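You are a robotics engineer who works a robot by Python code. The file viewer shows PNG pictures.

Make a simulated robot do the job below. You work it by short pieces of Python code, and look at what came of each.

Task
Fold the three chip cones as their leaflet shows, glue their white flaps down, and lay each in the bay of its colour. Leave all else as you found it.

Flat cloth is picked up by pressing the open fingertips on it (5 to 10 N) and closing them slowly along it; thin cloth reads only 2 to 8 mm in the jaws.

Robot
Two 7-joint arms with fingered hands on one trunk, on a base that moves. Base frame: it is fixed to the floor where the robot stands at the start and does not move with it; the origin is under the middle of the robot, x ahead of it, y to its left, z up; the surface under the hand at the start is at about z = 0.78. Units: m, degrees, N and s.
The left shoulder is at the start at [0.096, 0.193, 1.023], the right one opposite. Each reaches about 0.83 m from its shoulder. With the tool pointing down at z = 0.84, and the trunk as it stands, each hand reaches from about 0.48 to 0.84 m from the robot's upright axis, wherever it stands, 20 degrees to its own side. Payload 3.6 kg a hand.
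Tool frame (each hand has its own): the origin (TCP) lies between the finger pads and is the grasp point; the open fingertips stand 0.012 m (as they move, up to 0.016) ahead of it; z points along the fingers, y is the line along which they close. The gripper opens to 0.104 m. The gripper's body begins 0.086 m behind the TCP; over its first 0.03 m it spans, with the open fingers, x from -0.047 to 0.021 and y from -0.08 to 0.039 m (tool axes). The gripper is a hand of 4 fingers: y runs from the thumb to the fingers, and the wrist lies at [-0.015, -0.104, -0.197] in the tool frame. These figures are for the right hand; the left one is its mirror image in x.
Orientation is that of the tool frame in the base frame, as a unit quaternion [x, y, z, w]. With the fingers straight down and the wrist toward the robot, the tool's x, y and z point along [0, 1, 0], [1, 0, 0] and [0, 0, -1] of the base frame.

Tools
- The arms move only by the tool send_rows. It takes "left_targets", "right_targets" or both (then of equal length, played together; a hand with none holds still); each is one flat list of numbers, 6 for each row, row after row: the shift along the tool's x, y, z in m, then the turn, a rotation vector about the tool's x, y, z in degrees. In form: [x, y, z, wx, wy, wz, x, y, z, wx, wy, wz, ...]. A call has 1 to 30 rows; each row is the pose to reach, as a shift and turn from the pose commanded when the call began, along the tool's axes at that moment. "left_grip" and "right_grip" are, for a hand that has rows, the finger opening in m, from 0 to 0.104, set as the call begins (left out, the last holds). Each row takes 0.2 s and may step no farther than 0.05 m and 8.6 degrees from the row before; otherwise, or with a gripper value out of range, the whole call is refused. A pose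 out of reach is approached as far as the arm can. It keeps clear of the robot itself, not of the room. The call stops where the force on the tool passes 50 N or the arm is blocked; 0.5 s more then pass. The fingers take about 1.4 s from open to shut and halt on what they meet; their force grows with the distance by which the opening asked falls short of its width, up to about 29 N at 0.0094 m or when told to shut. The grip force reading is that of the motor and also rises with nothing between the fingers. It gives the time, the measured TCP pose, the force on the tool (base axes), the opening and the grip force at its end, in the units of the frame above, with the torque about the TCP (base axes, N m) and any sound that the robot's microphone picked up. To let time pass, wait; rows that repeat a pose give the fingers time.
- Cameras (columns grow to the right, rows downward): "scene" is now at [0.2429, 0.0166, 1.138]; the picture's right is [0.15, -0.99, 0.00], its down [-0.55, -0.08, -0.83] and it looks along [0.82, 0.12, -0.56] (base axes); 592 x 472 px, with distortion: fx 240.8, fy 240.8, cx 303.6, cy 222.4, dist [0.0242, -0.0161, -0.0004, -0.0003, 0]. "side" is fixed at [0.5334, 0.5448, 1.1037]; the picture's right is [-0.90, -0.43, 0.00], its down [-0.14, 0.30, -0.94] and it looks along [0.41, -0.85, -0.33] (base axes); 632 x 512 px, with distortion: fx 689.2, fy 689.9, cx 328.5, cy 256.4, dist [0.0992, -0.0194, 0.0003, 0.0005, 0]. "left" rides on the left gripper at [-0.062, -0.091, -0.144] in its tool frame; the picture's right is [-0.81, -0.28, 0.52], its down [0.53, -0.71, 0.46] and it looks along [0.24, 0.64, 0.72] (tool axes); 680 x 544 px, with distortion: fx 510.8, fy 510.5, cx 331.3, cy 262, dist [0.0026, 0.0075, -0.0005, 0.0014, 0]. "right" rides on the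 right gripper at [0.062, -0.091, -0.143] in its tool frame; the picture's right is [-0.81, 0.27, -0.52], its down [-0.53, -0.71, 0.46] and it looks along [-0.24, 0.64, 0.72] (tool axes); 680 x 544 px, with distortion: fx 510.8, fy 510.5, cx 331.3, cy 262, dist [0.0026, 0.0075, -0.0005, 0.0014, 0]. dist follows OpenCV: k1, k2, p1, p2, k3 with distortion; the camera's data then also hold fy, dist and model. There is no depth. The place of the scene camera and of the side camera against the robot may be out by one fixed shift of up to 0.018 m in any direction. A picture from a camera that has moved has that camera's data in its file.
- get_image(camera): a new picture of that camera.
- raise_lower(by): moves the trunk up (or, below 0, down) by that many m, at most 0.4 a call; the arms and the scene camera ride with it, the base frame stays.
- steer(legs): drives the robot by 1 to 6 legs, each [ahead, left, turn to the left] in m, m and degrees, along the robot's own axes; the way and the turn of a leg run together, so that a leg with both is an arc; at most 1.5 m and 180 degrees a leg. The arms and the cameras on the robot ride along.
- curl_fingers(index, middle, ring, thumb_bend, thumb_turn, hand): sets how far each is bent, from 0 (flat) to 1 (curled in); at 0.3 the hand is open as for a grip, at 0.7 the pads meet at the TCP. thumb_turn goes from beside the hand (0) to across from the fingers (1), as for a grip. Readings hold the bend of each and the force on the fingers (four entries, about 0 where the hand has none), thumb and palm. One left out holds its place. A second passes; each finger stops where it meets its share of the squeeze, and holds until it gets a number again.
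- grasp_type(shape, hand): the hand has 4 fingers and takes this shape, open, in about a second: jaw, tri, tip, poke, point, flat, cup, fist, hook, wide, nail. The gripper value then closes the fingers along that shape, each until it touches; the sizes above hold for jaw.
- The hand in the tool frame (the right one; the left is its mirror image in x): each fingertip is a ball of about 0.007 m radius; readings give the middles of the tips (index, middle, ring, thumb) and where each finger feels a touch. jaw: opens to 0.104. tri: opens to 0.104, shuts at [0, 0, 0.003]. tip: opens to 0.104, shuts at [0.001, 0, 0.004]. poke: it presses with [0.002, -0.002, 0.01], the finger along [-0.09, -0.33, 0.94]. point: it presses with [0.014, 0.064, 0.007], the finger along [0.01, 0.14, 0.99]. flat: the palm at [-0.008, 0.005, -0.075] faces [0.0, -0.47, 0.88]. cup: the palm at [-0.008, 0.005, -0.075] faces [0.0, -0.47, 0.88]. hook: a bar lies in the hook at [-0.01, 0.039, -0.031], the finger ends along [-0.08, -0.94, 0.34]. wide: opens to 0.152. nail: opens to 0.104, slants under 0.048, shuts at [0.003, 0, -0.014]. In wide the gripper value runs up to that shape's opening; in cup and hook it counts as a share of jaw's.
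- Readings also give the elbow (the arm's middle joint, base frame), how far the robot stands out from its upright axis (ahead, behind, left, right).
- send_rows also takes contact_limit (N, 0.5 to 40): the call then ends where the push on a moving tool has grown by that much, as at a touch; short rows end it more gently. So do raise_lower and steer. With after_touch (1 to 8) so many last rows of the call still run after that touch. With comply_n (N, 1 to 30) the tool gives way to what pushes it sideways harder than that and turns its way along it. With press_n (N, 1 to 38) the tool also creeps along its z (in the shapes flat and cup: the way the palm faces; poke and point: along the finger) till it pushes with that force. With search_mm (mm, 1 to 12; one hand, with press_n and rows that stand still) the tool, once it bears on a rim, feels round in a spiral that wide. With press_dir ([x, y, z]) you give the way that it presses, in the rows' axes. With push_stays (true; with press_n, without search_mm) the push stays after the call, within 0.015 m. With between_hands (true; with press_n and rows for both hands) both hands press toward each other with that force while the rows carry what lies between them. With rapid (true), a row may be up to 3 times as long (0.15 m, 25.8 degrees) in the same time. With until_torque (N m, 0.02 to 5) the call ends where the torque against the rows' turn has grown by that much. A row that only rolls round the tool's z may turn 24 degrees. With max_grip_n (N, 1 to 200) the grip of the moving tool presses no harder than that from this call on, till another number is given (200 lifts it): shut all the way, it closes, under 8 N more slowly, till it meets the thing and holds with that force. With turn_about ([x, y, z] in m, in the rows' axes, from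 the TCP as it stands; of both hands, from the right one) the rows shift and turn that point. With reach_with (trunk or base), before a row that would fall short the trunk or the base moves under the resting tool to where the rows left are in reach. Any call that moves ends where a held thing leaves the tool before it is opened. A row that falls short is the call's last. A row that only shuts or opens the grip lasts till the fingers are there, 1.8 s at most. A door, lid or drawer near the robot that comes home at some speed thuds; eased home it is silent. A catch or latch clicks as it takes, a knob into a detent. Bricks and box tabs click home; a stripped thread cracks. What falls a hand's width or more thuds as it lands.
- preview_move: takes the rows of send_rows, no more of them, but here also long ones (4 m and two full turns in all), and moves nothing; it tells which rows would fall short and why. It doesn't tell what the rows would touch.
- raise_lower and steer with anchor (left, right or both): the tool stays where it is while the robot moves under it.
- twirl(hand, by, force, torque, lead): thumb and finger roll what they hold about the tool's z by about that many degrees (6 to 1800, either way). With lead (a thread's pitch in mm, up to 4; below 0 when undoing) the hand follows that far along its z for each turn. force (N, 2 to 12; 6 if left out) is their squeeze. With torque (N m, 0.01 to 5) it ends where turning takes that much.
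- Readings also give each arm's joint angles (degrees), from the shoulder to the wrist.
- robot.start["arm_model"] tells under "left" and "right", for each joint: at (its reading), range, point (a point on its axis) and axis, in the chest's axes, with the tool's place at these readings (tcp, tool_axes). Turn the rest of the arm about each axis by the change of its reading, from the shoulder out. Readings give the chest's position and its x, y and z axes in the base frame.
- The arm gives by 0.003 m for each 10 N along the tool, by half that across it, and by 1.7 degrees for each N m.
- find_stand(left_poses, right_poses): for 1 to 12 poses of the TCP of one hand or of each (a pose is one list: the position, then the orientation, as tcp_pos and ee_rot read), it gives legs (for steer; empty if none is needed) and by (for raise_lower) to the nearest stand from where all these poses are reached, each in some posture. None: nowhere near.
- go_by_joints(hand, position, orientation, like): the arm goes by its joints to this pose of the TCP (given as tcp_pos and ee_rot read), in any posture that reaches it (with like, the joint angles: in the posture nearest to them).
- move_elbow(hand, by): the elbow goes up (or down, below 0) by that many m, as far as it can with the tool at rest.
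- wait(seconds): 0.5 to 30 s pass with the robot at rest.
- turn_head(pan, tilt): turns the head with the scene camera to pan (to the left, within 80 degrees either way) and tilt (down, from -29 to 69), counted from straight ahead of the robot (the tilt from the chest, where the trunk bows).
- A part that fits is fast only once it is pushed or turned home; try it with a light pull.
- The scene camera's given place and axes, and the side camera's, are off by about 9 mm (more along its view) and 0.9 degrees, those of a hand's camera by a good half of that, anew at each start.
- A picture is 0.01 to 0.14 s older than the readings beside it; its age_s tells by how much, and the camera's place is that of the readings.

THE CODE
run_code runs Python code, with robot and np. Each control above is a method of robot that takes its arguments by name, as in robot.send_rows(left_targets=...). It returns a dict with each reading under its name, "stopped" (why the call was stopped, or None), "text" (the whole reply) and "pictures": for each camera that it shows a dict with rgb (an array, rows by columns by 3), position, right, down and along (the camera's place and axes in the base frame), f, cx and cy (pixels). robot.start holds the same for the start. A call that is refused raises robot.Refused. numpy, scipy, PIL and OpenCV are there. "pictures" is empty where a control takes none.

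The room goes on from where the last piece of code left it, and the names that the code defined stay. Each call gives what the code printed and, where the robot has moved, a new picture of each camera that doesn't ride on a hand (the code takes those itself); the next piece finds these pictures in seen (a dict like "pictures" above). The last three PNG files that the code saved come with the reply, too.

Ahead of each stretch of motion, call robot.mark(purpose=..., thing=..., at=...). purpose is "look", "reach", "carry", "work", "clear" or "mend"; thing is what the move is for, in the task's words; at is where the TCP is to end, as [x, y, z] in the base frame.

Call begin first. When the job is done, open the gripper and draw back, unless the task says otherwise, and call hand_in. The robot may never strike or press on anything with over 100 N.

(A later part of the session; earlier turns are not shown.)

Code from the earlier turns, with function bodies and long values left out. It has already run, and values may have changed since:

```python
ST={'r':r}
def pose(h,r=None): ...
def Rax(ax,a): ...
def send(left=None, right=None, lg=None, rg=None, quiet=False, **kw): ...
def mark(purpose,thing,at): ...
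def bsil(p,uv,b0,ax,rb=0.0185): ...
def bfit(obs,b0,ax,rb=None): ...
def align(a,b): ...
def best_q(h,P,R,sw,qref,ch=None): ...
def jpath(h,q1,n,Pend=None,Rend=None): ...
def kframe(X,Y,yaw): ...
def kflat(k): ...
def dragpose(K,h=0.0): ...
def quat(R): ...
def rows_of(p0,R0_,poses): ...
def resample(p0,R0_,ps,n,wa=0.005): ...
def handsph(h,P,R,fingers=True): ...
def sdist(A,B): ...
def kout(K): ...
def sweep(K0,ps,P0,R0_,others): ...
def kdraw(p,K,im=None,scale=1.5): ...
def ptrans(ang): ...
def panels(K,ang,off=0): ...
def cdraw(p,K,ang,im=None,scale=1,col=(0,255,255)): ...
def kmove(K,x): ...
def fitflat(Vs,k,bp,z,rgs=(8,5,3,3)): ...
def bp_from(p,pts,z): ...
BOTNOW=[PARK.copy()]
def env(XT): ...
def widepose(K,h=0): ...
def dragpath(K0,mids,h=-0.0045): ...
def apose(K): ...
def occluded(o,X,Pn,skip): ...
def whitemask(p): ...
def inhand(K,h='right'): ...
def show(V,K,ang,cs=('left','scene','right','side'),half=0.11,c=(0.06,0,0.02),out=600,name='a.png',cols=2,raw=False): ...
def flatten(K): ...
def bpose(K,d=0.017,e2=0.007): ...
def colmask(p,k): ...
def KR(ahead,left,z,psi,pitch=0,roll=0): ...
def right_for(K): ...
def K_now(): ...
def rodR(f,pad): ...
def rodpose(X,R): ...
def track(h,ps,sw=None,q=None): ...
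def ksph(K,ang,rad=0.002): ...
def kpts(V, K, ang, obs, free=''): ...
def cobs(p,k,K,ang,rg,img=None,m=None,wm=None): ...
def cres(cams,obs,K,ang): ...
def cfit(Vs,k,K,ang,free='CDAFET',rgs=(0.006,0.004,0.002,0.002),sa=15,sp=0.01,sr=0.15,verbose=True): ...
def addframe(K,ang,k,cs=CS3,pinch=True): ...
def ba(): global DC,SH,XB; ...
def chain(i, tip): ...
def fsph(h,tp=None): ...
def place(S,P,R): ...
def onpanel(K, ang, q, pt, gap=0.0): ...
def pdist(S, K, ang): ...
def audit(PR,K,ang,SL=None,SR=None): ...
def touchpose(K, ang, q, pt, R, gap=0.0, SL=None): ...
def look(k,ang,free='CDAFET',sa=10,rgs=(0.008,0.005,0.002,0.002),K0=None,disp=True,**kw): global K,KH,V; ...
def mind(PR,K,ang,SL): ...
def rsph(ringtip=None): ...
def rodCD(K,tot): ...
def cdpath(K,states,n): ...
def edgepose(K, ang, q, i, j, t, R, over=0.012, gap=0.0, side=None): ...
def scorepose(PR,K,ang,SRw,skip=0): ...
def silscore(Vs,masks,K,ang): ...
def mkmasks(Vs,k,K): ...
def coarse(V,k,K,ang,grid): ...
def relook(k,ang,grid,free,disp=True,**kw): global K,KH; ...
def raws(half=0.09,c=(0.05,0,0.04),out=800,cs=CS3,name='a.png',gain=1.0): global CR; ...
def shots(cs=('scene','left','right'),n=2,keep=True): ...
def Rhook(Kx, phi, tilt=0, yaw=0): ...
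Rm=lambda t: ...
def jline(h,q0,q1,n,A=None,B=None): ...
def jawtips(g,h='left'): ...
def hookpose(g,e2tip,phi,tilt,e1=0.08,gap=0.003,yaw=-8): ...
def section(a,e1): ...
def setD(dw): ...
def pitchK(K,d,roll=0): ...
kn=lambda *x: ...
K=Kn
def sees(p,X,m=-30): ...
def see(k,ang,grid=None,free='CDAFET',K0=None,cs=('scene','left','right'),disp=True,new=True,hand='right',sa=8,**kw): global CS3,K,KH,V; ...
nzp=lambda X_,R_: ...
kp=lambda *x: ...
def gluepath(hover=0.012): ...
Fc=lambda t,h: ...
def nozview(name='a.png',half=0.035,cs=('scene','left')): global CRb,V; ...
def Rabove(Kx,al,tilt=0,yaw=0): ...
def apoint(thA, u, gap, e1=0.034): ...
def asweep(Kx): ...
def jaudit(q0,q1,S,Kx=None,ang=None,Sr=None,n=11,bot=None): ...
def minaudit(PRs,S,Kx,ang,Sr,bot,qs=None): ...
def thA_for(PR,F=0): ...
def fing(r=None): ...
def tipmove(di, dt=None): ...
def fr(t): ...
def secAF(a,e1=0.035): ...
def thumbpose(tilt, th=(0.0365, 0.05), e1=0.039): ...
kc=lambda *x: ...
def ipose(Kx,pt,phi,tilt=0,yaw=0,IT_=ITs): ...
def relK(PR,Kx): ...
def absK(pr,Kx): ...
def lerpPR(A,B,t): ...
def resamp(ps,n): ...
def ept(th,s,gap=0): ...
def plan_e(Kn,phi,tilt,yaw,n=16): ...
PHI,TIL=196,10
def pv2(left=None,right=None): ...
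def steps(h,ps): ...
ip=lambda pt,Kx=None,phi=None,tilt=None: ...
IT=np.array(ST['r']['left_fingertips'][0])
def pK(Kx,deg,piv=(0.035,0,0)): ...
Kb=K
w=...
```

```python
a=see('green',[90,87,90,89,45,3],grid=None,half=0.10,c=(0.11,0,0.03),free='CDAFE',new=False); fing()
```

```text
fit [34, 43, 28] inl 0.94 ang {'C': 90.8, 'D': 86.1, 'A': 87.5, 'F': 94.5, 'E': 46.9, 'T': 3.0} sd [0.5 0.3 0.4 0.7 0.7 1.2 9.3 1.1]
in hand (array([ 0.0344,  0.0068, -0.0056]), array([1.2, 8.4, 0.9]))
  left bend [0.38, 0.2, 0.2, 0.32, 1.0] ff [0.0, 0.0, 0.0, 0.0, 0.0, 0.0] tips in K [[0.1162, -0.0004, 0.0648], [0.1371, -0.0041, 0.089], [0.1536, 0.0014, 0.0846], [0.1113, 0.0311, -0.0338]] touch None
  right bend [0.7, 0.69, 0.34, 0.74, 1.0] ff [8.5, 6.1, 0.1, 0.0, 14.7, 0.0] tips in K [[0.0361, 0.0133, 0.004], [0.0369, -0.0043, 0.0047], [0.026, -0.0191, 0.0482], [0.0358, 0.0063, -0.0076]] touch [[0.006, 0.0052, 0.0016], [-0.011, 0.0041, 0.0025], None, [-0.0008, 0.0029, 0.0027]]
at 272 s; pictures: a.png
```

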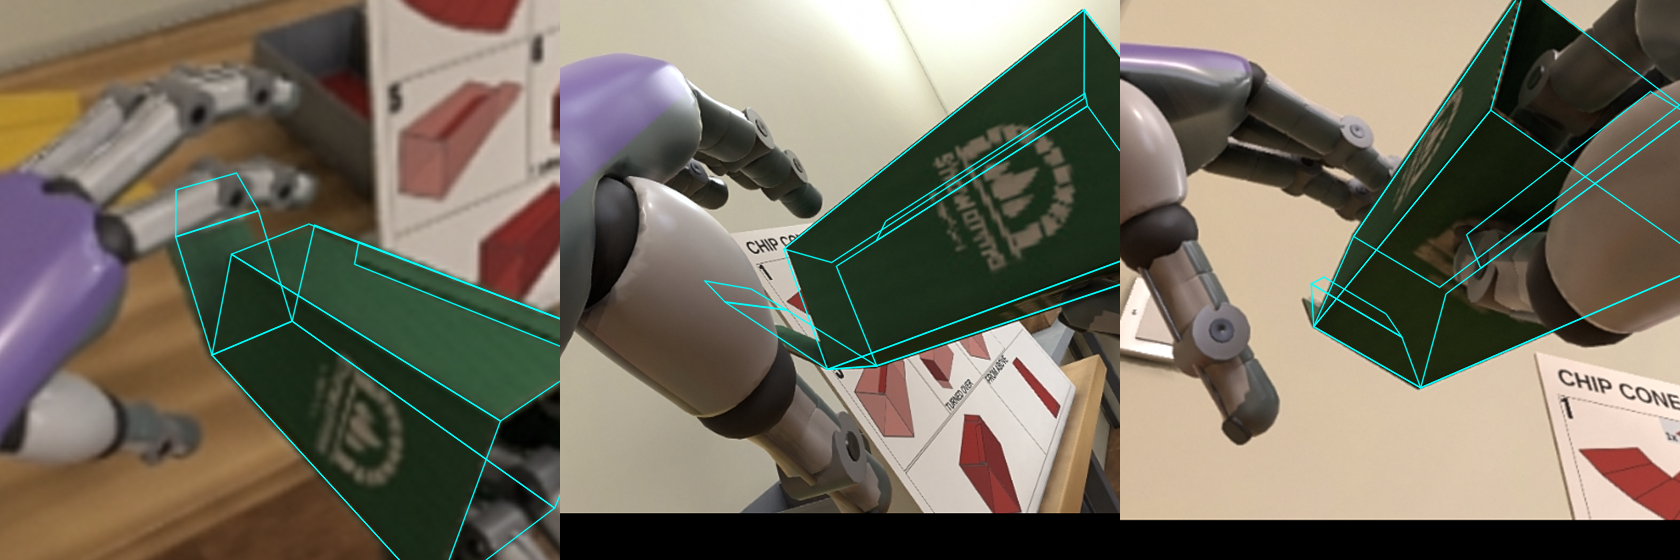

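```python
def tedge(E,T):
    e=np.radians(E); t=np.radians(E+T); return np.array([0.1142+0.0449*np.cos(e)+0.0163*np.cos(t)+0.0015*np.sin(t),0,0.0449*np.sin(e)+0.0163*np.sin(t)-0.0015*np.cos(t)])
def rodpt(E,T,tilt,l=0.008,gap=0,e2=-0.005):
    t=np.radians(tilt); return tedge(E,T)+(0.0072+gap)*np.array([np.cos(t),0,-np.sin(t)])-l*np.array([np.sin(t),0,np.cos(t)])+[0,e2,0]
def ip2(pt,Kx,tilt,phi=200): return ipose(Kx,pt,phi,tilt,0,IT)
IT=np.array(ST['r']['left_fingertips'][0]); Kb=K
P1=[ip2((0.140,-0.002,0.072),Kb,10),ip2((0.163,-0.004,0.059),Kb,12),ip2((0.177,-0.005,0.043),Kb,14),ip2(rodpt(38,0,15,0.009,0.004),Kb,15)]
P2=[ip2(rodpt(E,0,t),pK(Kb,dp),t) for E,t,dp in ((43,10,-0.5),(50,3,-1),(57,-4,-1.5),(64,-11,-1.5),(71,-18,-1.5),(77,-25,-1),(82,-31,-0.5),(85,-35,0))]
P3=[ip2(rodpt(85,T,t,l),pK(Kb,dp),t) for T,t,l,dp in ((12,-38,0.008,0.3),(24,-42,0.0075,1),(36,-47,0.007,2.3),(48,-52,0.007,4))]
P4=[ip2(pt,pK(Kb,dp),t) for pt,t,dp in (((0.1165,-0.004,0.0570),-56,6),((0.114,-0.003,0.0558),-58,8),((0.112,-0.003,0.0548),-60,10))]
for x in (P1,P2,P3,P4): print([((p+R@IT-Kb[0])@Kb[1]).round(4).tolist() for p,R in x])
al=P1+P2+P3+P4; tl=track('left',al); print([ (q.round().astype(int).tolist()) for q,e in tl][::3],max(e for q,e in tl))
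SLn=fsph('left')[0]
print(minaudit(al,SLn,None,None,place(fsph('right')[0],*pose('right')),BOTNOW[0],[q for q,e in tl]),steps('left',al))
for PR in P1: print({k:round(v.min(),4) for k,v in pdist(place(SLn,*PR),Kb,[90,87,90,89,40,0]).items()})
pv2(al)
print(chain(0,IT*[-1,1,1]))
```

```text
[[0.14, -0.002, 0.072], [0.163, -0.004, 0.059], [0.177, -0.005, 0.043], [0.1718, -0.005, 0.0249]]
[[0.1654, -0.005, 0.0327], [0.1608, -0.005, 0.0398], [0.1554, -0.005, 0.0462], [0.1497, -0.005, 0.0509], [0.1435, -0.005, 0.0549], [0.1384, -0.005, 0.0569], [0.134, -0.005, 0.0581], [0.1315, -0.005, 0.0584]]
[[0.1285, -0.005, 0.0587], [0.1256, -0.005, 0.0583], [0.1234, -0.005, 0.0565], [0.122, -0.005, 0.0531]]
[[0.122, -0.004, 0.0482], [0.121, -0.003, 0.0443], [0.1203, -0.003, 0.0406]]
[[48, 40, -28, 130, 31, -23, 23], [45, 44, -29, 122, 35, -12, 23], [56, 51, -39, 123, 33, -8, 14], [71, 57, -53, 123, 30, -5, 6], [81, 60, -62, 124, 29, -4, 1], [89, 61, -71, 124, 26, -3, -4], [87, 62, -71, 124, 25, -2, -5]] 0.00012693553665130136
{'table': 0.121, 'wall': 0.434, 'leaf': 0.146, 'tray': 0.323, 'bottle': 0.091, 'right': 0.07} (np.float64(0.025), np.float64(7.5))
{'B': np.float64(0.0248), 'C': np.float64(0.025), 'D': np.float64(0.0276), 'A': np.float64(0.0338), 'F': np.float64(0.0439), 'E': np.float64(0.0246), 'T': np.float64(0.0319)}
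{'B': np.float64(0.0459), 'C': np.float64(0.0445), 'D': np.float64(0.0389), 'A': np.float64(0.0428), 'F': np.float64(0.0592), 'E': np.float64(0.026), 'T': np.float64(0.0126)}
{'B': np.float64(0.064), 'C': np.float64(0.0519), 'D': np.float64(0.0503), 'A': np.float64(0.0529), 'F': np.float64(0.0715), 'E': np.float64(0.0239), 'T': np.float64(0.0083)}
{'B': np.float64(0.0554), 'C': np.float64(0.0453), 'D': np.float64(0.0453), 'A': np.float64(0.0494), 'F': np.float64(0.0696), 'E': np.float64(0.0152), 'T': np.float64(0.0028)}
every row is in reach
left fingertips at the last pose, as now bent (base frame): [[0.569, -0.045, 1.003], [0.556, -0.055, 1.031], [0.568, -0.055, 1.046], [0.66, -0.016, 0.963]]
[array([ 0.013,  0.03 , -0.083]), array([ 0.009 ,  0.0516, -0.0381]), array([ 0.0069,  0.053 , -0.0122]), array([0.0057, 0.0489, 0.0042])]
at 272 s; pictures: scene, side
```

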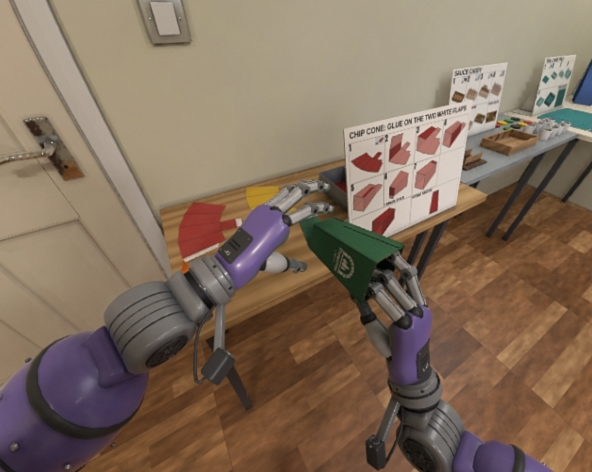

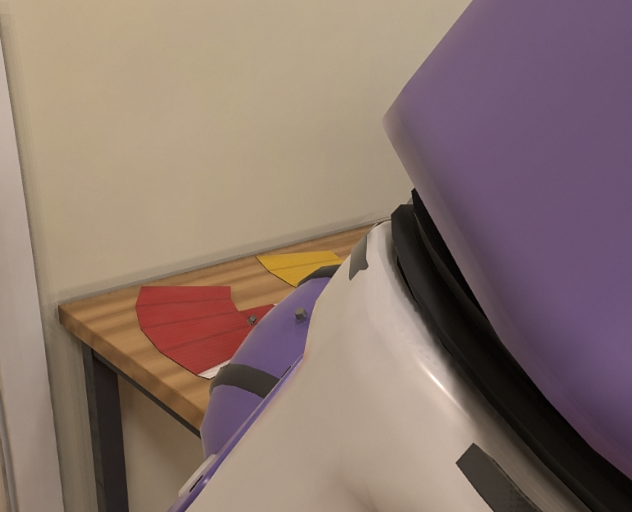

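```python
def ip2(pt,Kx,tilt,phi=207): return ipose(Kx,pt,phi,tilt,0,IT)
P1=[ip2((0.140,-0.002,0.072),Kb,10,200),ip2((0.163,-0.004,0.059),Kb,12,204),ip2((0.177,-0.005,0.043),Kb,14),ip2(rodpt(38,0,15,0.009,0.004),Kb,15)]
P2=[ip2(rodpt(E,0,t,0.009),pK(Kb,dp),t) for E,t,dp in ((43,10,-0.5),(50,3,-1),(57,-4,-1.5),(64,-11,-1.5),(71,-18,-1.5),(77,-25,-1),(82,-31,-0.5),(85,-35,0))]
P4=[ip2(pt,pK(Kb,dp),t) for pt,t,dp in (((0.112,-0.003,0.0548),-60,10),)]
tl=track('left',P1+P2+P4); print(tl[-2][0].round(),tl[-1][0].round(),steps('left',P1+P2))
mark('mend','green chip cone end panel',P2[-1][0])
send(left=P1+P2)
a=see('green',[90,87,90,89,83,5],grid=None,half=0.10,c=(0.09,0,0.03),free='CDAFE'); fing()
raws(0.05,(0.12,0,0.04),700,cs=('scene','left'),name='b.png',gain=1.2)
```

```text
[ 75.  57. -53. 128.  37. -18.  -5.] [ 79.  59. -59. 129.  33. -17. -15.] (np.float64(0.025), np.float64(7.5))
t 274.8 stopped: None
  left p [0.616, -0.0277, 0.9965] q [0.83, -0.281, 0.221, 0.427] F [0.6, -0.8, -0.1] open 0.0835 gf 0.1 ff [0.2, 0.1, 0.1, 0.1, 0.0, 0.0] J [75.6, 57.2, -53.1, 127.5, 37.7, -18.1, -5.9] elb [0.7735, 0.4502, 1.0086]
  > left joints allow a turn about the tool's z of: [20.0, -90.0]
fit [43, 20, 35] inl 0.93 ang {'C': 90.4, 'D': 87.0, 'A': 88.4, 'F': 105.6, 'E': 84.1, 'T': 5.0} sd [0.8 0.4 0.4 0.7 0.8 1.2 8.4 0.8]
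in hand (array([ 0.0343,  0.0068, -0.0064]), array([ 1.5, 10.6,  0.7]))
  left bend [0.39, 0.2, 0.2, 0.35, 1.0] ff [0.2, 0.1, 0.1, 0.1, 0.0, 0.0] tips in K [[0.131, -0.0074, 0.0568], [0.1272, -0.016, 0.0895], [0.1412, -0.0105, 0.0992], [0.1916, 0.0394, -0.006]] touch [[-0.0129, 0.0461, -0.0112], None, None, None]
  right bend [0.7, 0.69, 0.34, 0.74, 1.0] ff [8.5, 6.1, 0.1, 0.1, 14.8, 0.0] tips in K [[0.0356, 0.0132, 0.0033], [0.0364, -0.0044, 0.004], [0.0237, -0.0193, 0.0469], [0.0358, 0.0062, -0.0083]] touch [[0.0059, 0.0051, 0.0012], [-0.0119, 0.004, 0.003], None, [-0.0008, 0.0032, 0.0019]]
at 275 s; pictures: scene, side, a.png, b.png
```

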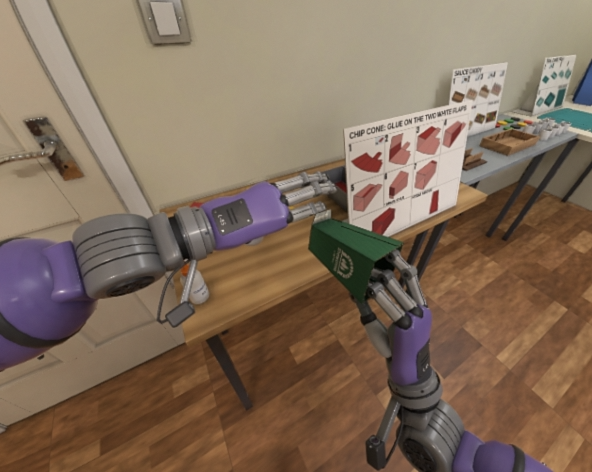

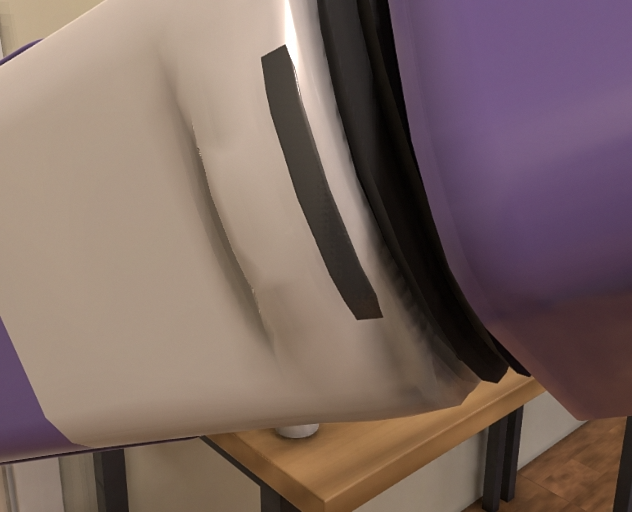

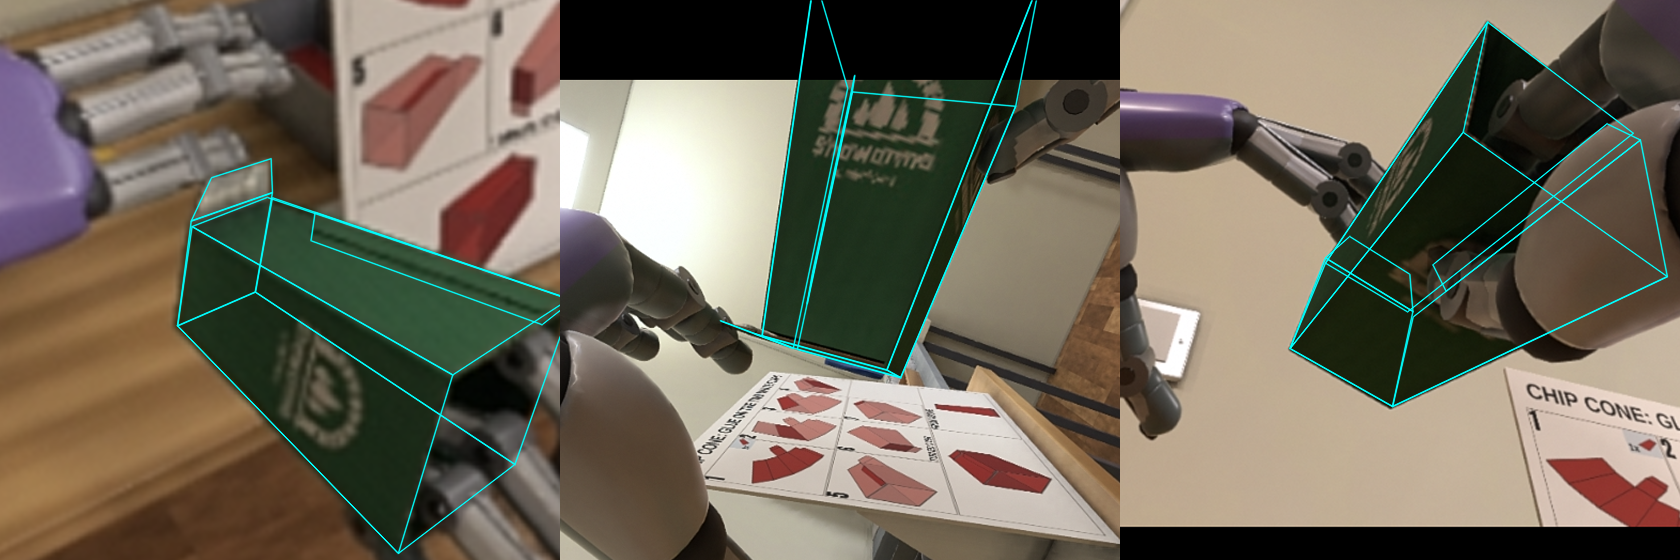

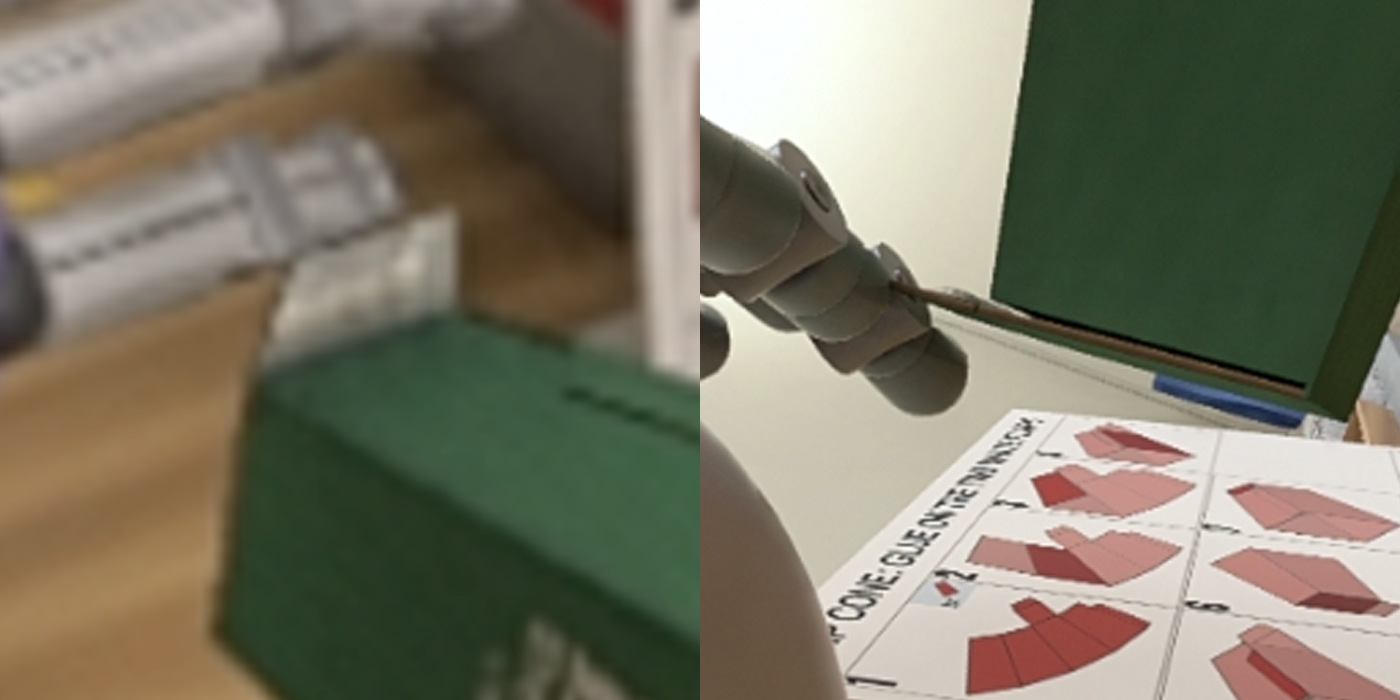

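```python
IT=np.array(ST['r']['left_fingertips'][0]); Kb=K
P3=[ip2(rodpt(85,T,t,l,e2=-0.007),pK(Kb,dp),t) for T,t,l,dp in ((14,-39,0.009,0.2),(26,-43,0.0085,0.6),(38,-48,0.008,1.4),(50,-53,0.0075,2.6))]
mark('work','green chip cone end flap',P3[-1][0])
send(left=P3)
a=see('green',[90,87,90,89,85,48],grid=None,half=0.10,c=(0.09,0,0.03),free='CDAET'); fing()
raws(0.05,(0.12,0,0.04),700,cs=('scene','left'),name='b.png',gain=1.2)
```

```text
t 276.3 stopped: None
  left p [0.6123, -0.0281, 1.0024] q [0.787, -0.338, 0.306, 0.417] F [1.9, -1.0, 0.4] open 0.085 gf 0.4 ff [1.2, 0.0, 0.0, 0.1, 0.0, 0.1] J [80.8, 58.1, -58.3, 128.9, 35.8, -18.9, -14.2] elb [0.7807, 0.4444, 1.0219]
  > left joints allow a turn about the tool's z of: [260.0, -90.0]
fit [39, 37, 34] inl 0.95 ang {'C': 89.9, 'D': 86.6, 'A': 87.1, 'F': 89.0, 'E': 83.9, 'T': 52.8} sd [0.5 0.4 0.4 0.7 0.8 1.  0.9 3.6]
in hand (array([ 0.0363,  0.0067, -0.0048]), array([ 1.7, 12. ,  0.9]))
  left bend [0.39, 0.2, 0.2, 0.35, 1.0] ff [1.2, 0.0, 0.0, 0.1, 0.0, 0.1] tips in K [[0.1199, -0.0067, 0.058], [0.11, -0.0161, 0.0897], [0.1212, -0.0105, 0.1025], [0.1963, 0.0388, 0.0118]] touch [[-0.0133, 0.0475, 0.0], None, None, None]
  right bend [0.7, 0.69, 0.34, 0.74, 1.0] ff [8.5, 6.2, 0.0, 0.0, 15.4, 0.0] tips in K [[0.0374, 0.0132, 0.0049], [0.0381, -0.0044, 0.0056], [0.0243, -0.0192, 0.0483], [0.0378, 0.0062, -0.0067]] touch [[0.006, 0.0056, 0.0018], [-0.0113, 0.004, 0.0018], None, [-0.0011, 0.0028, 0.0018]]
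at 277 s; pictures: scene, side, a.png, b.png
```

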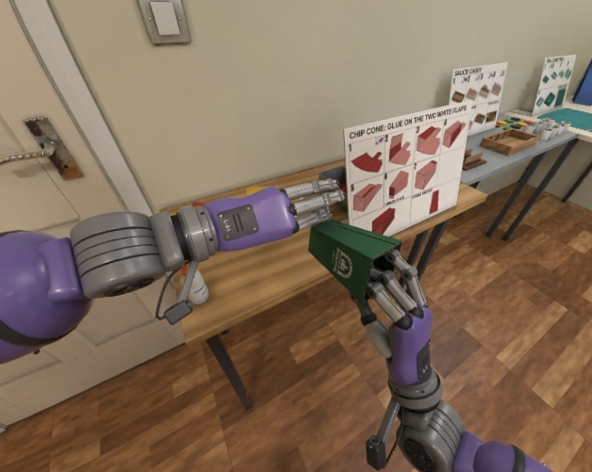

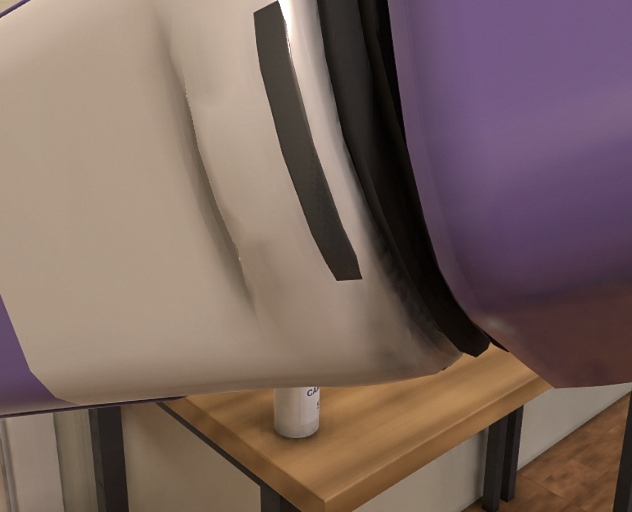

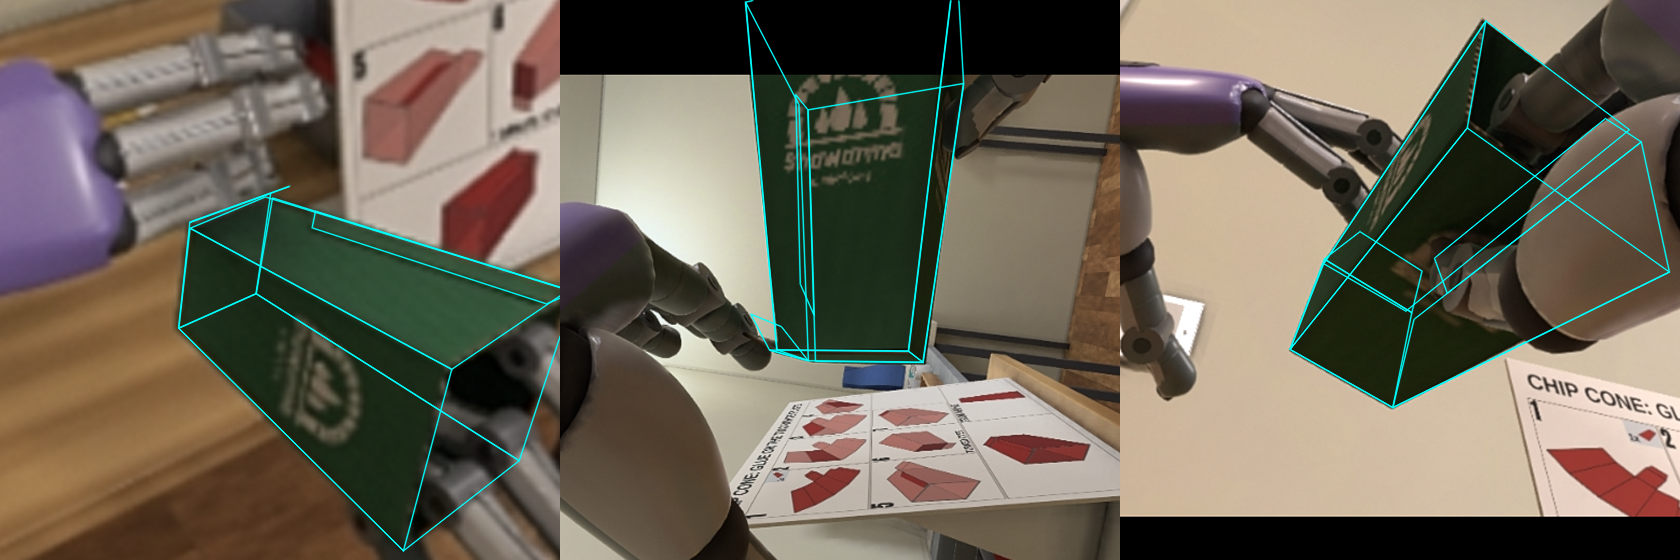

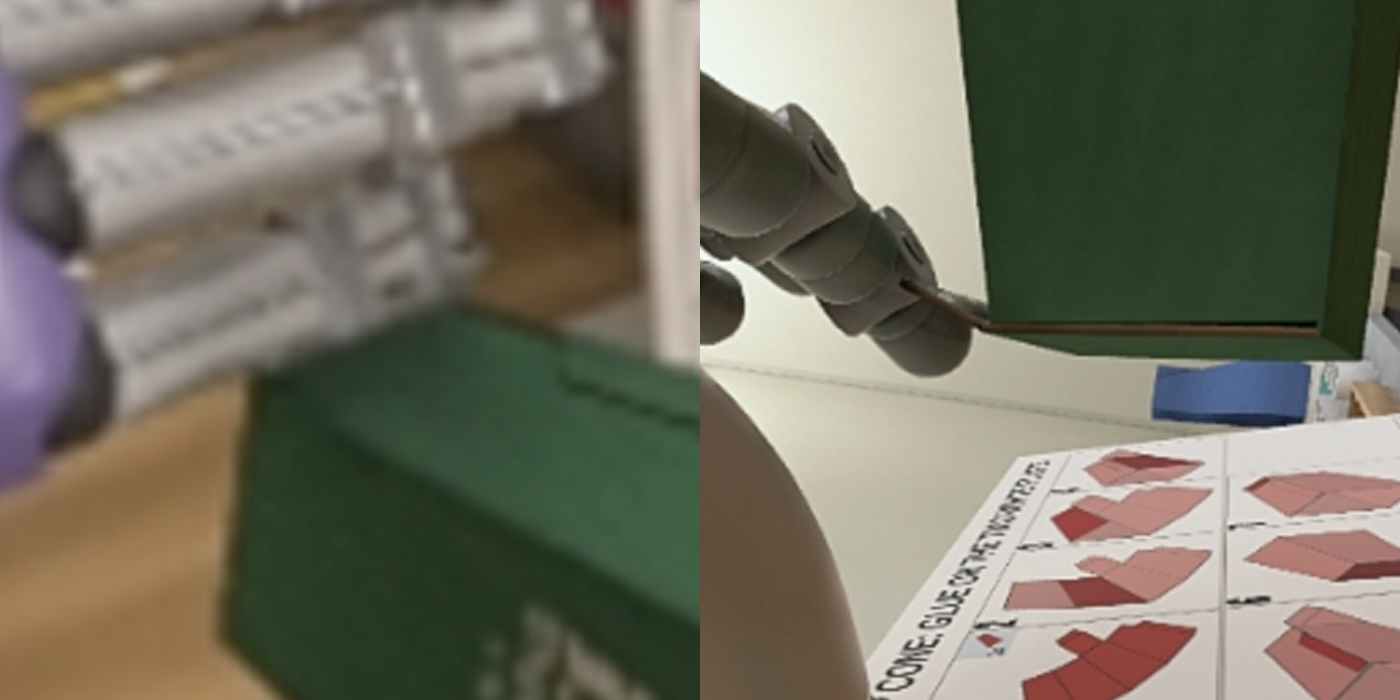

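```python
Kb=K
P4=[ip2((x,-0.006,z),pK(Kb,dp),t) for x,z,t,dp in ((0.1172,0.0570,-57,0.8),(0.1148,0.0560,-60,2),(0.113,0.0552,-62,3.3),(0.112,0.0548,-62,4.8))]
mark('work','green chip cone end flap',P4[-1][0])
send(left=P4)
a=see('green',[90,87,90,89,85,80],grid=None,half=0.10,c=(0.09,0,0.03),free='CDAE'); fing()
raws(0.05,(0.12,0,0.04),700,cs=('scene','left'),name='b.png',gain=1.2)
```

```text
t 278.3 stopped: None
  left p [0.6067, -0.0238, 0.9966] q [0.762, -0.363, 0.342, 0.412] F [0.6, -0.2, 0.3] open 0.0835 gf 0.4 ff [0.9, 0.0, 0.0, 0.0, 0.0, 0.1] J [80.3, 58.5, -59.6, 130.1, 32.6, -18.8, -17.5] elb [0.7783, 0.4478, 1.0195]
  > left joints allow a turn about the tool's z of: [250.0, -80.0]
fit [31, 39, 35] inl 0.96 ang {'C': 90.0, 'D': 86.0, 'A': 85.8, 'F': 89.0, 'E': 82.8, 'T': 80.0} sd [0.6 0.4 0.5 0.8 0.9 1.1 1. ]
in hand (array([ 0.0365,  0.0066, -0.0043]), array([ 1.6, 15.4,  0. ]))
  left bend [0.39, 0.2, 0.2, 0.35, 1.0] ff [0.9, 0.0, 0.0, 0.0, 0.0, 0.1] tips in K [[0.1106, -0.0061, 0.0561], [0.0937, -0.0149, 0.0822], [0.1028, -0.0095, 0.0967], [0.1915, 0.0403, 0.0196]] touch [[-0.0094, 0.0463, 0.0023], None, None, None]
  right bend [0.7, 0.69, 0.34, 0.74, 1.0] ff [8.6, 6.0, 0.0, 0.0, 15.6, 0.0] tips in K [[0.037, 0.0129, 0.0055], [0.0377, -0.0048, 0.006], [0.0214, -0.0202, 0.0476], [0.0381, 0.006, -0.0061]] touch [[0.0059, 0.0048, 0.0013], [-0.0107, 0.0035, 0.0037], None, [-0.0006, 0.0028, 0.0015]]
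at 279 s; pictures: scene, side, a.png, b.png
```

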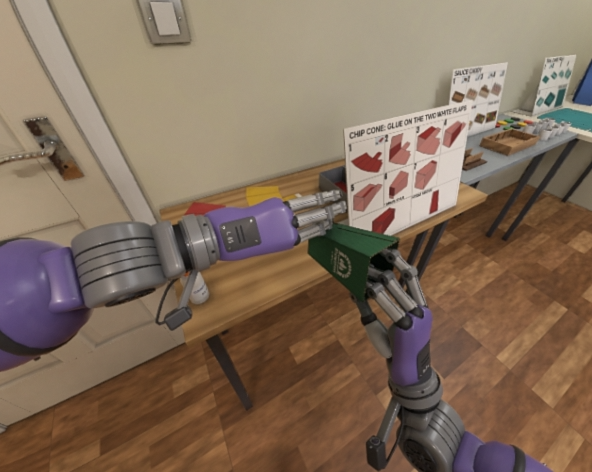

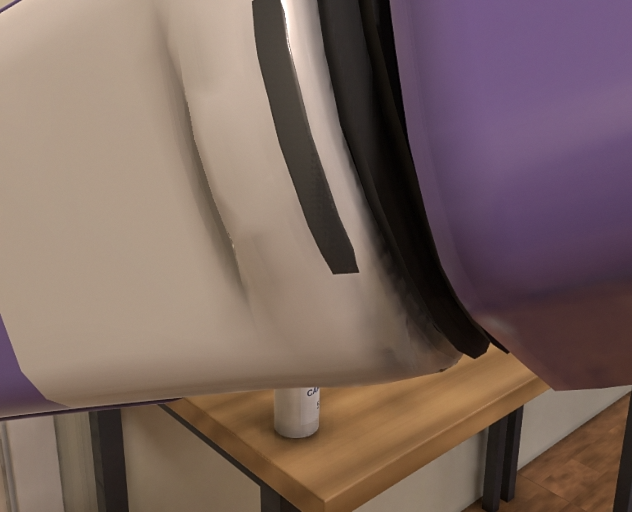

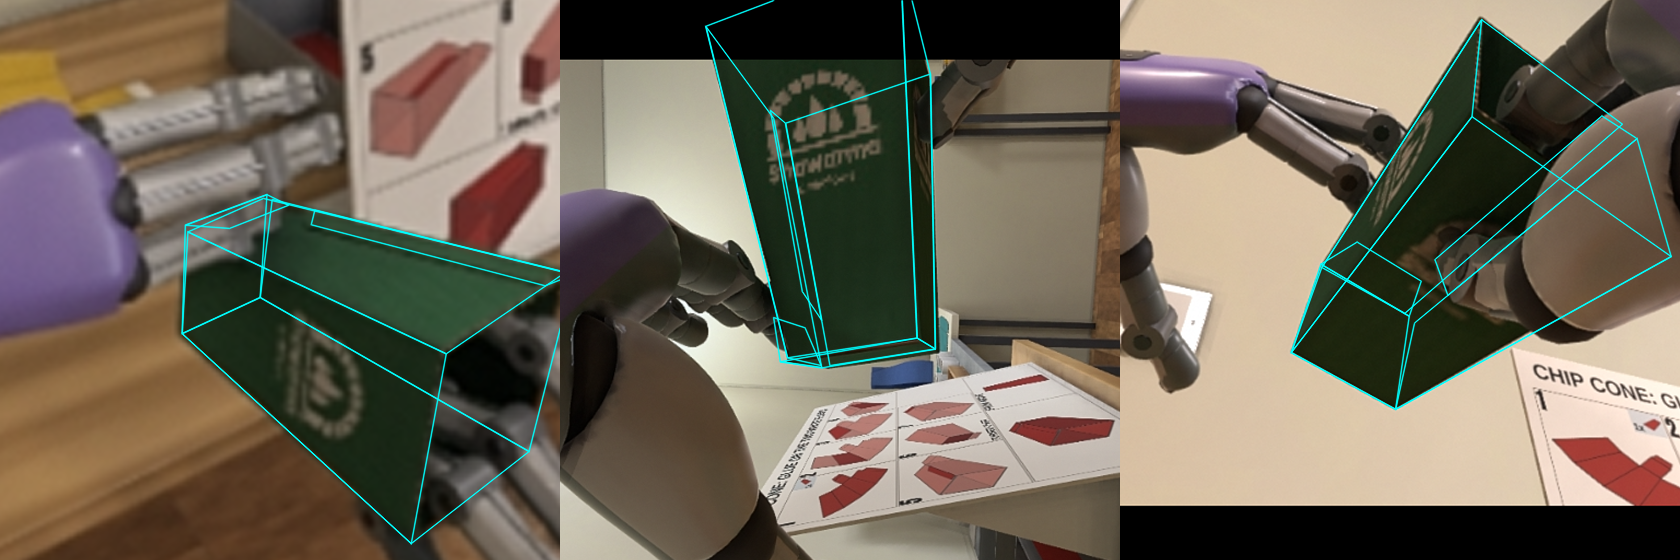

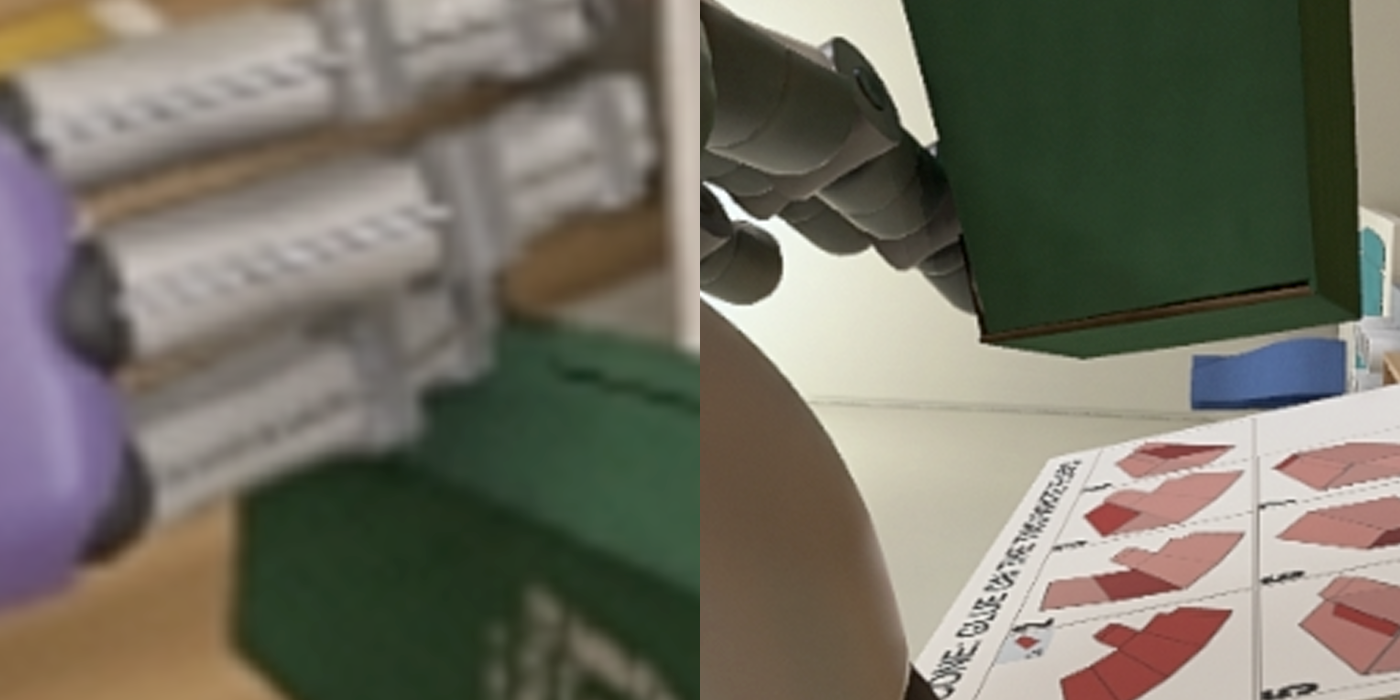

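```python
Kb=K
for dp in (2,3.5,5):
    PR=ip2((0.1108,-0.005,0.0552),pK(Kb,dp),-64)
    mark('work','green chip cone end flap',PR[0])
    r=send(left=[PR],quiet=True); print(dp,r['left_finger forces'],r['right_finger forces'],r['left_wrist_force'],r['right_wrist_force'])
    if r['left_finger forces'][0]>2.2: break
a=see('green',[90,87,90,89,85,84],grid=None,half=0.10,c=(0.09,0,0.03),free='CDAE'); fing()
raws(0.04,(0.115,0,0.04),700,cs=('scene','left'),name='b.png',gain=1.5)
```

```text
2 [0.6, 0.0, 0.0, 0.0, 0.0, 0.1] [8.8, 6.1, 0.0, 0.0, 15.5, 0.1] [1.0, -0.1, 0.8] [-0.7, 0.3, -1.5]
3.5 [0.4, 0.1, 0.0, 0.1, 0.1, 0.1] [9.0, 6.2, 0.0, 0.1, 15.7, 0.0] [-0.4, 0.0, 0.3] [0.2, 0.0, -1.0]
5 [0.8, 0.0, 0.0, 0.0, 0.0, 0.0] [8.8, 6.1, 0.0, 0.0, 16.0, 0.1] [-0.2, -0.3, 1.3] [-0.2, -0.5, -1.3]
fit [34, 53, 37] inl 0.95 ang {'C': 89.7, 'D': 87.3, 'A': 87.5, 'F': 89.0, 'E': 84.5, 'T': 84.0} sd [0.7 0.5 0.4 0.8 0.8 1.7 0.7]
in hand (array([ 0.0368,  0.0074, -0.0048]), array([ 3. , 20.9, -0.6]))
  left bend [0.37, 0.2, 0.2, 0.35, 1.0] ff [0.8, 0.0, 0.0, 0.0, 0.0, 0.0] tips in K [[0.1052, -0.006, 0.0547], [0.0918, -0.0147, 0.0817], [0.1, -0.0096, 0.0968], [0.1946, 0.0391, 0.0263]] touch [[-0.0143, 0.05, 0.0027], None, None, None]
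  right bend [0.7, 0.68, 0.34, 0.74, 1.0] ff [8.8, 6.1, 0.0, 0.0, 16.0, 0.1] tips in K [[0.0365, 0.0135, 0.0052], [0.0367, -0.0041, 0.0054], [0.0161, -0.0199, 0.0449], [0.0385, 0.0068, -0.0064]] touch [[0.006, 0.0046, 0.0008], [-0.0114, 0.0048, 0.0017], None, [-0.0005, 0.0039, 0.0024]]
at 281 s; pictures: scene, side, a.png, b.png
```

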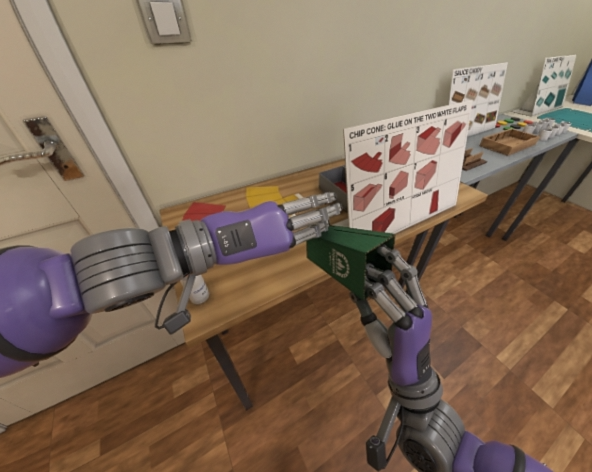

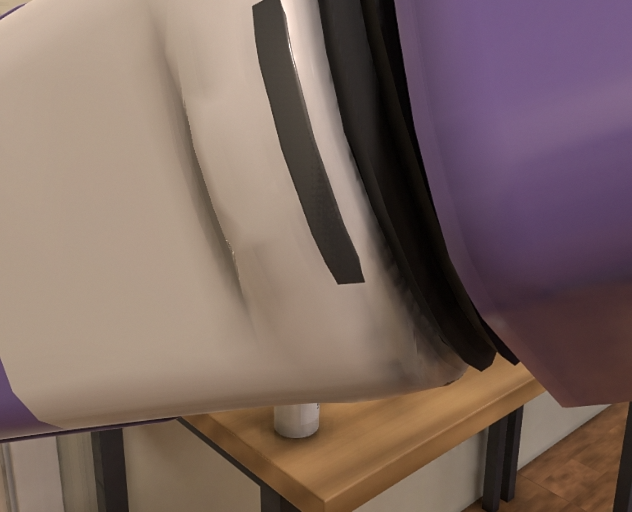

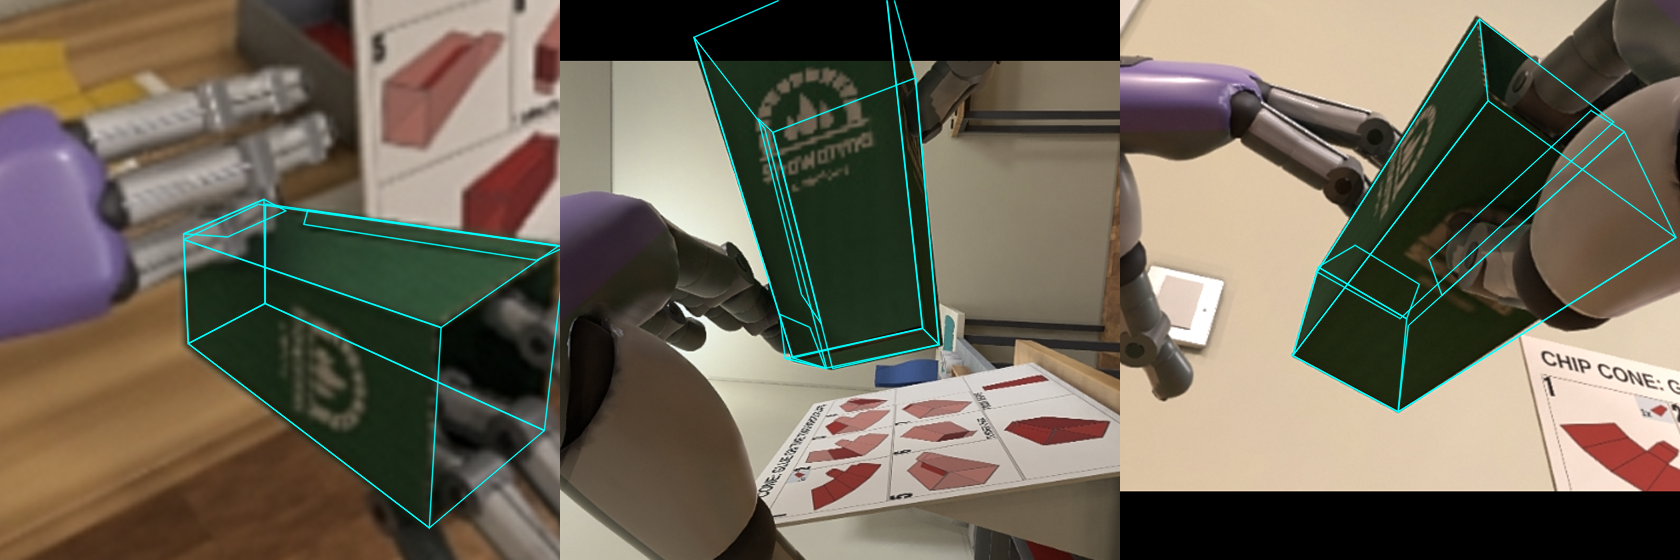

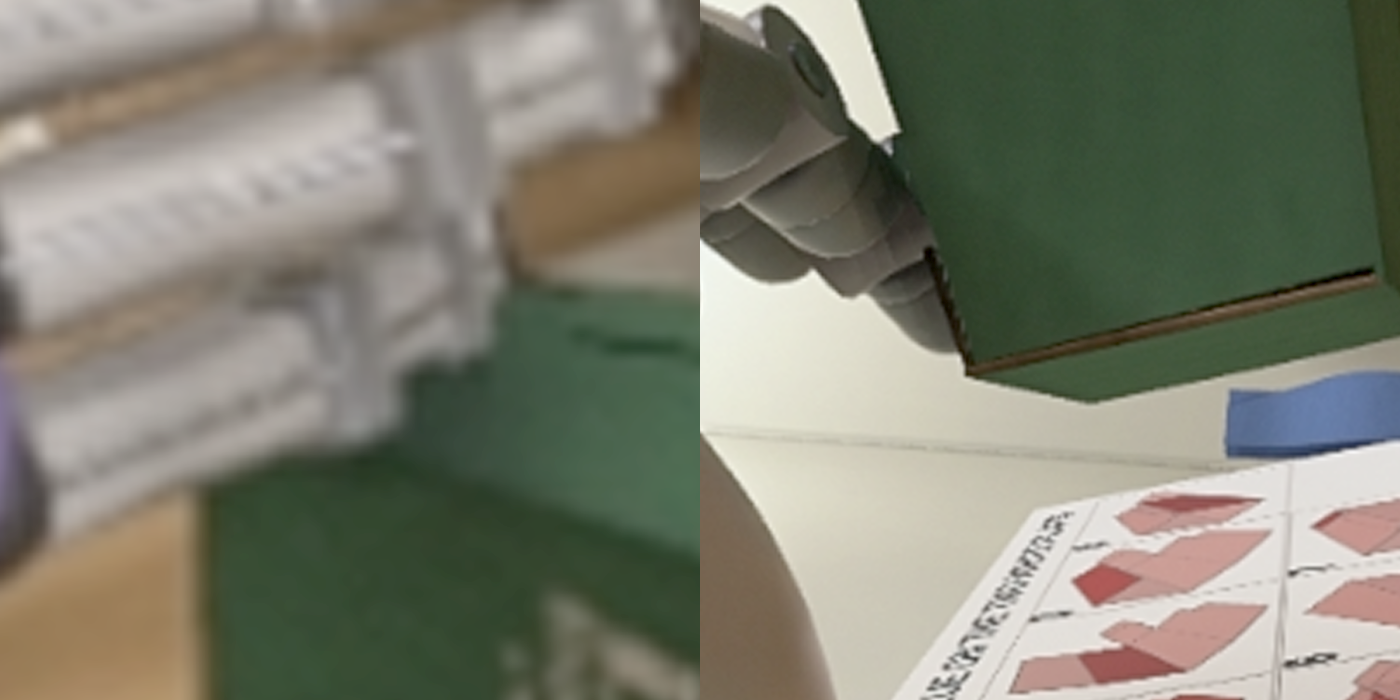

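```python
Sr,tg=fsph('right'); Sw=place(Sr,*pose('right'))
for dp in (0,2,4,6,8):
    d=pdist(Sw,pK(K,dp),a)
    print(dp,{k:[round(float(v[tg==i].min()),4) for i in range(5)] for k,v in d.items() if k in 'BD'})
dB=pdist(Sw,K,a)['B']; print(np.c_[((Sw[:,:3]-K[0])@K[1]),Sw[:,3],dB][tg<2].round(4))
print(ST['r']['left_fingertips'],IT)
raws(0.05,(0.01,0,0.01),700,cs=('scene','right'),name='b.png',gain=1.5)
```

```text
0 {'B': [-0.0018, -0.0016, 0.0282, -0.0031, 0.0403], 'D': [0.0427, 0.0412, 0.0132, 0.0568, 0.0853]}
2 {'B': [-0.0018, -0.0015, 0.0275, -0.0032, 0.0406], 'D': [0.0433, 0.0418, 0.0142, 0.0567, 0.0875]}
4 {'B': [-0.0017, -0.0015, 0.0268, -0.0034, 0.041], 'D': [0.0439, 0.0424, 0.0152, 0.0565, 0.0896]}
6 {'B': [-0.0017, -0.0014, 0.0261, -0.0035, 0.0414], 'D': [0.0445, 0.043, 0.0163, 0.0563, 0.0918]}
8 {'B': [-0.0017, -0.0014, 0.0255, -0.0037, 0.0418], 'D': [0.0451, 0.0437, 0.0175, 0.0561, 0.0939]}
[[-0.0415  0.0235 -0.0022  0.0098  0.0311]
 [-0.0324  0.0222  0.0016  0.0095  0.0222]
 [-0.0232  0.0209  0.0054  0.0093  0.014 ]
 [-0.0141  0.0196  0.0092  0.009   0.0075]
 [-0.0049  0.0183  0.013   0.0088  0.0051]
 [ 0.0036  0.0173  0.0125  0.0085  0.004 ]
 [ 0.0122  0.0163  0.0121  0.0083  0.0038]
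 [ 0.0208  0.0152  0.0116  0.008   0.0036]
 [ 0.0286  0.0144  0.0084  0.0075  0.0009]
 [ 0.0365  0.0135  0.0052  0.007  -0.0018]
 [-0.0497  0.0003  0.0043  0.0098  0.0394]
 [-0.0392 -0.0003  0.0076  0.0095  0.0299]
 [-0.0288 -0.0009  0.011   0.0093  0.0211]
 [-0.0184 -0.0016  0.0144  0.009   0.014 ]
 [-0.0079 -0.0022  0.0178  0.0088  0.0106]
 [ 0.0016 -0.0027  0.0164  0.0085  0.0079]
 [ 0.0112 -0.0031  0.0151  0.0083  0.0068]
 [ 0.0208 -0.0036  0.0137  0.008   0.0057]
 [ 0.0287 -0.0038  0.0096  0.0075  0.0021]
 [ 0.0367 -0.0041  0.0054  0.007  -0.0016]]
[[-0.0077, 0.0511, 0.0031], [0.0112, 0.0759, 0.0], [0.0282, 0.0726, -0.0046], [0.0037, -0.0524, 0.0037]] [-0.0057  0.0468  0.0053]
at 281 s; pictures: b.png
```

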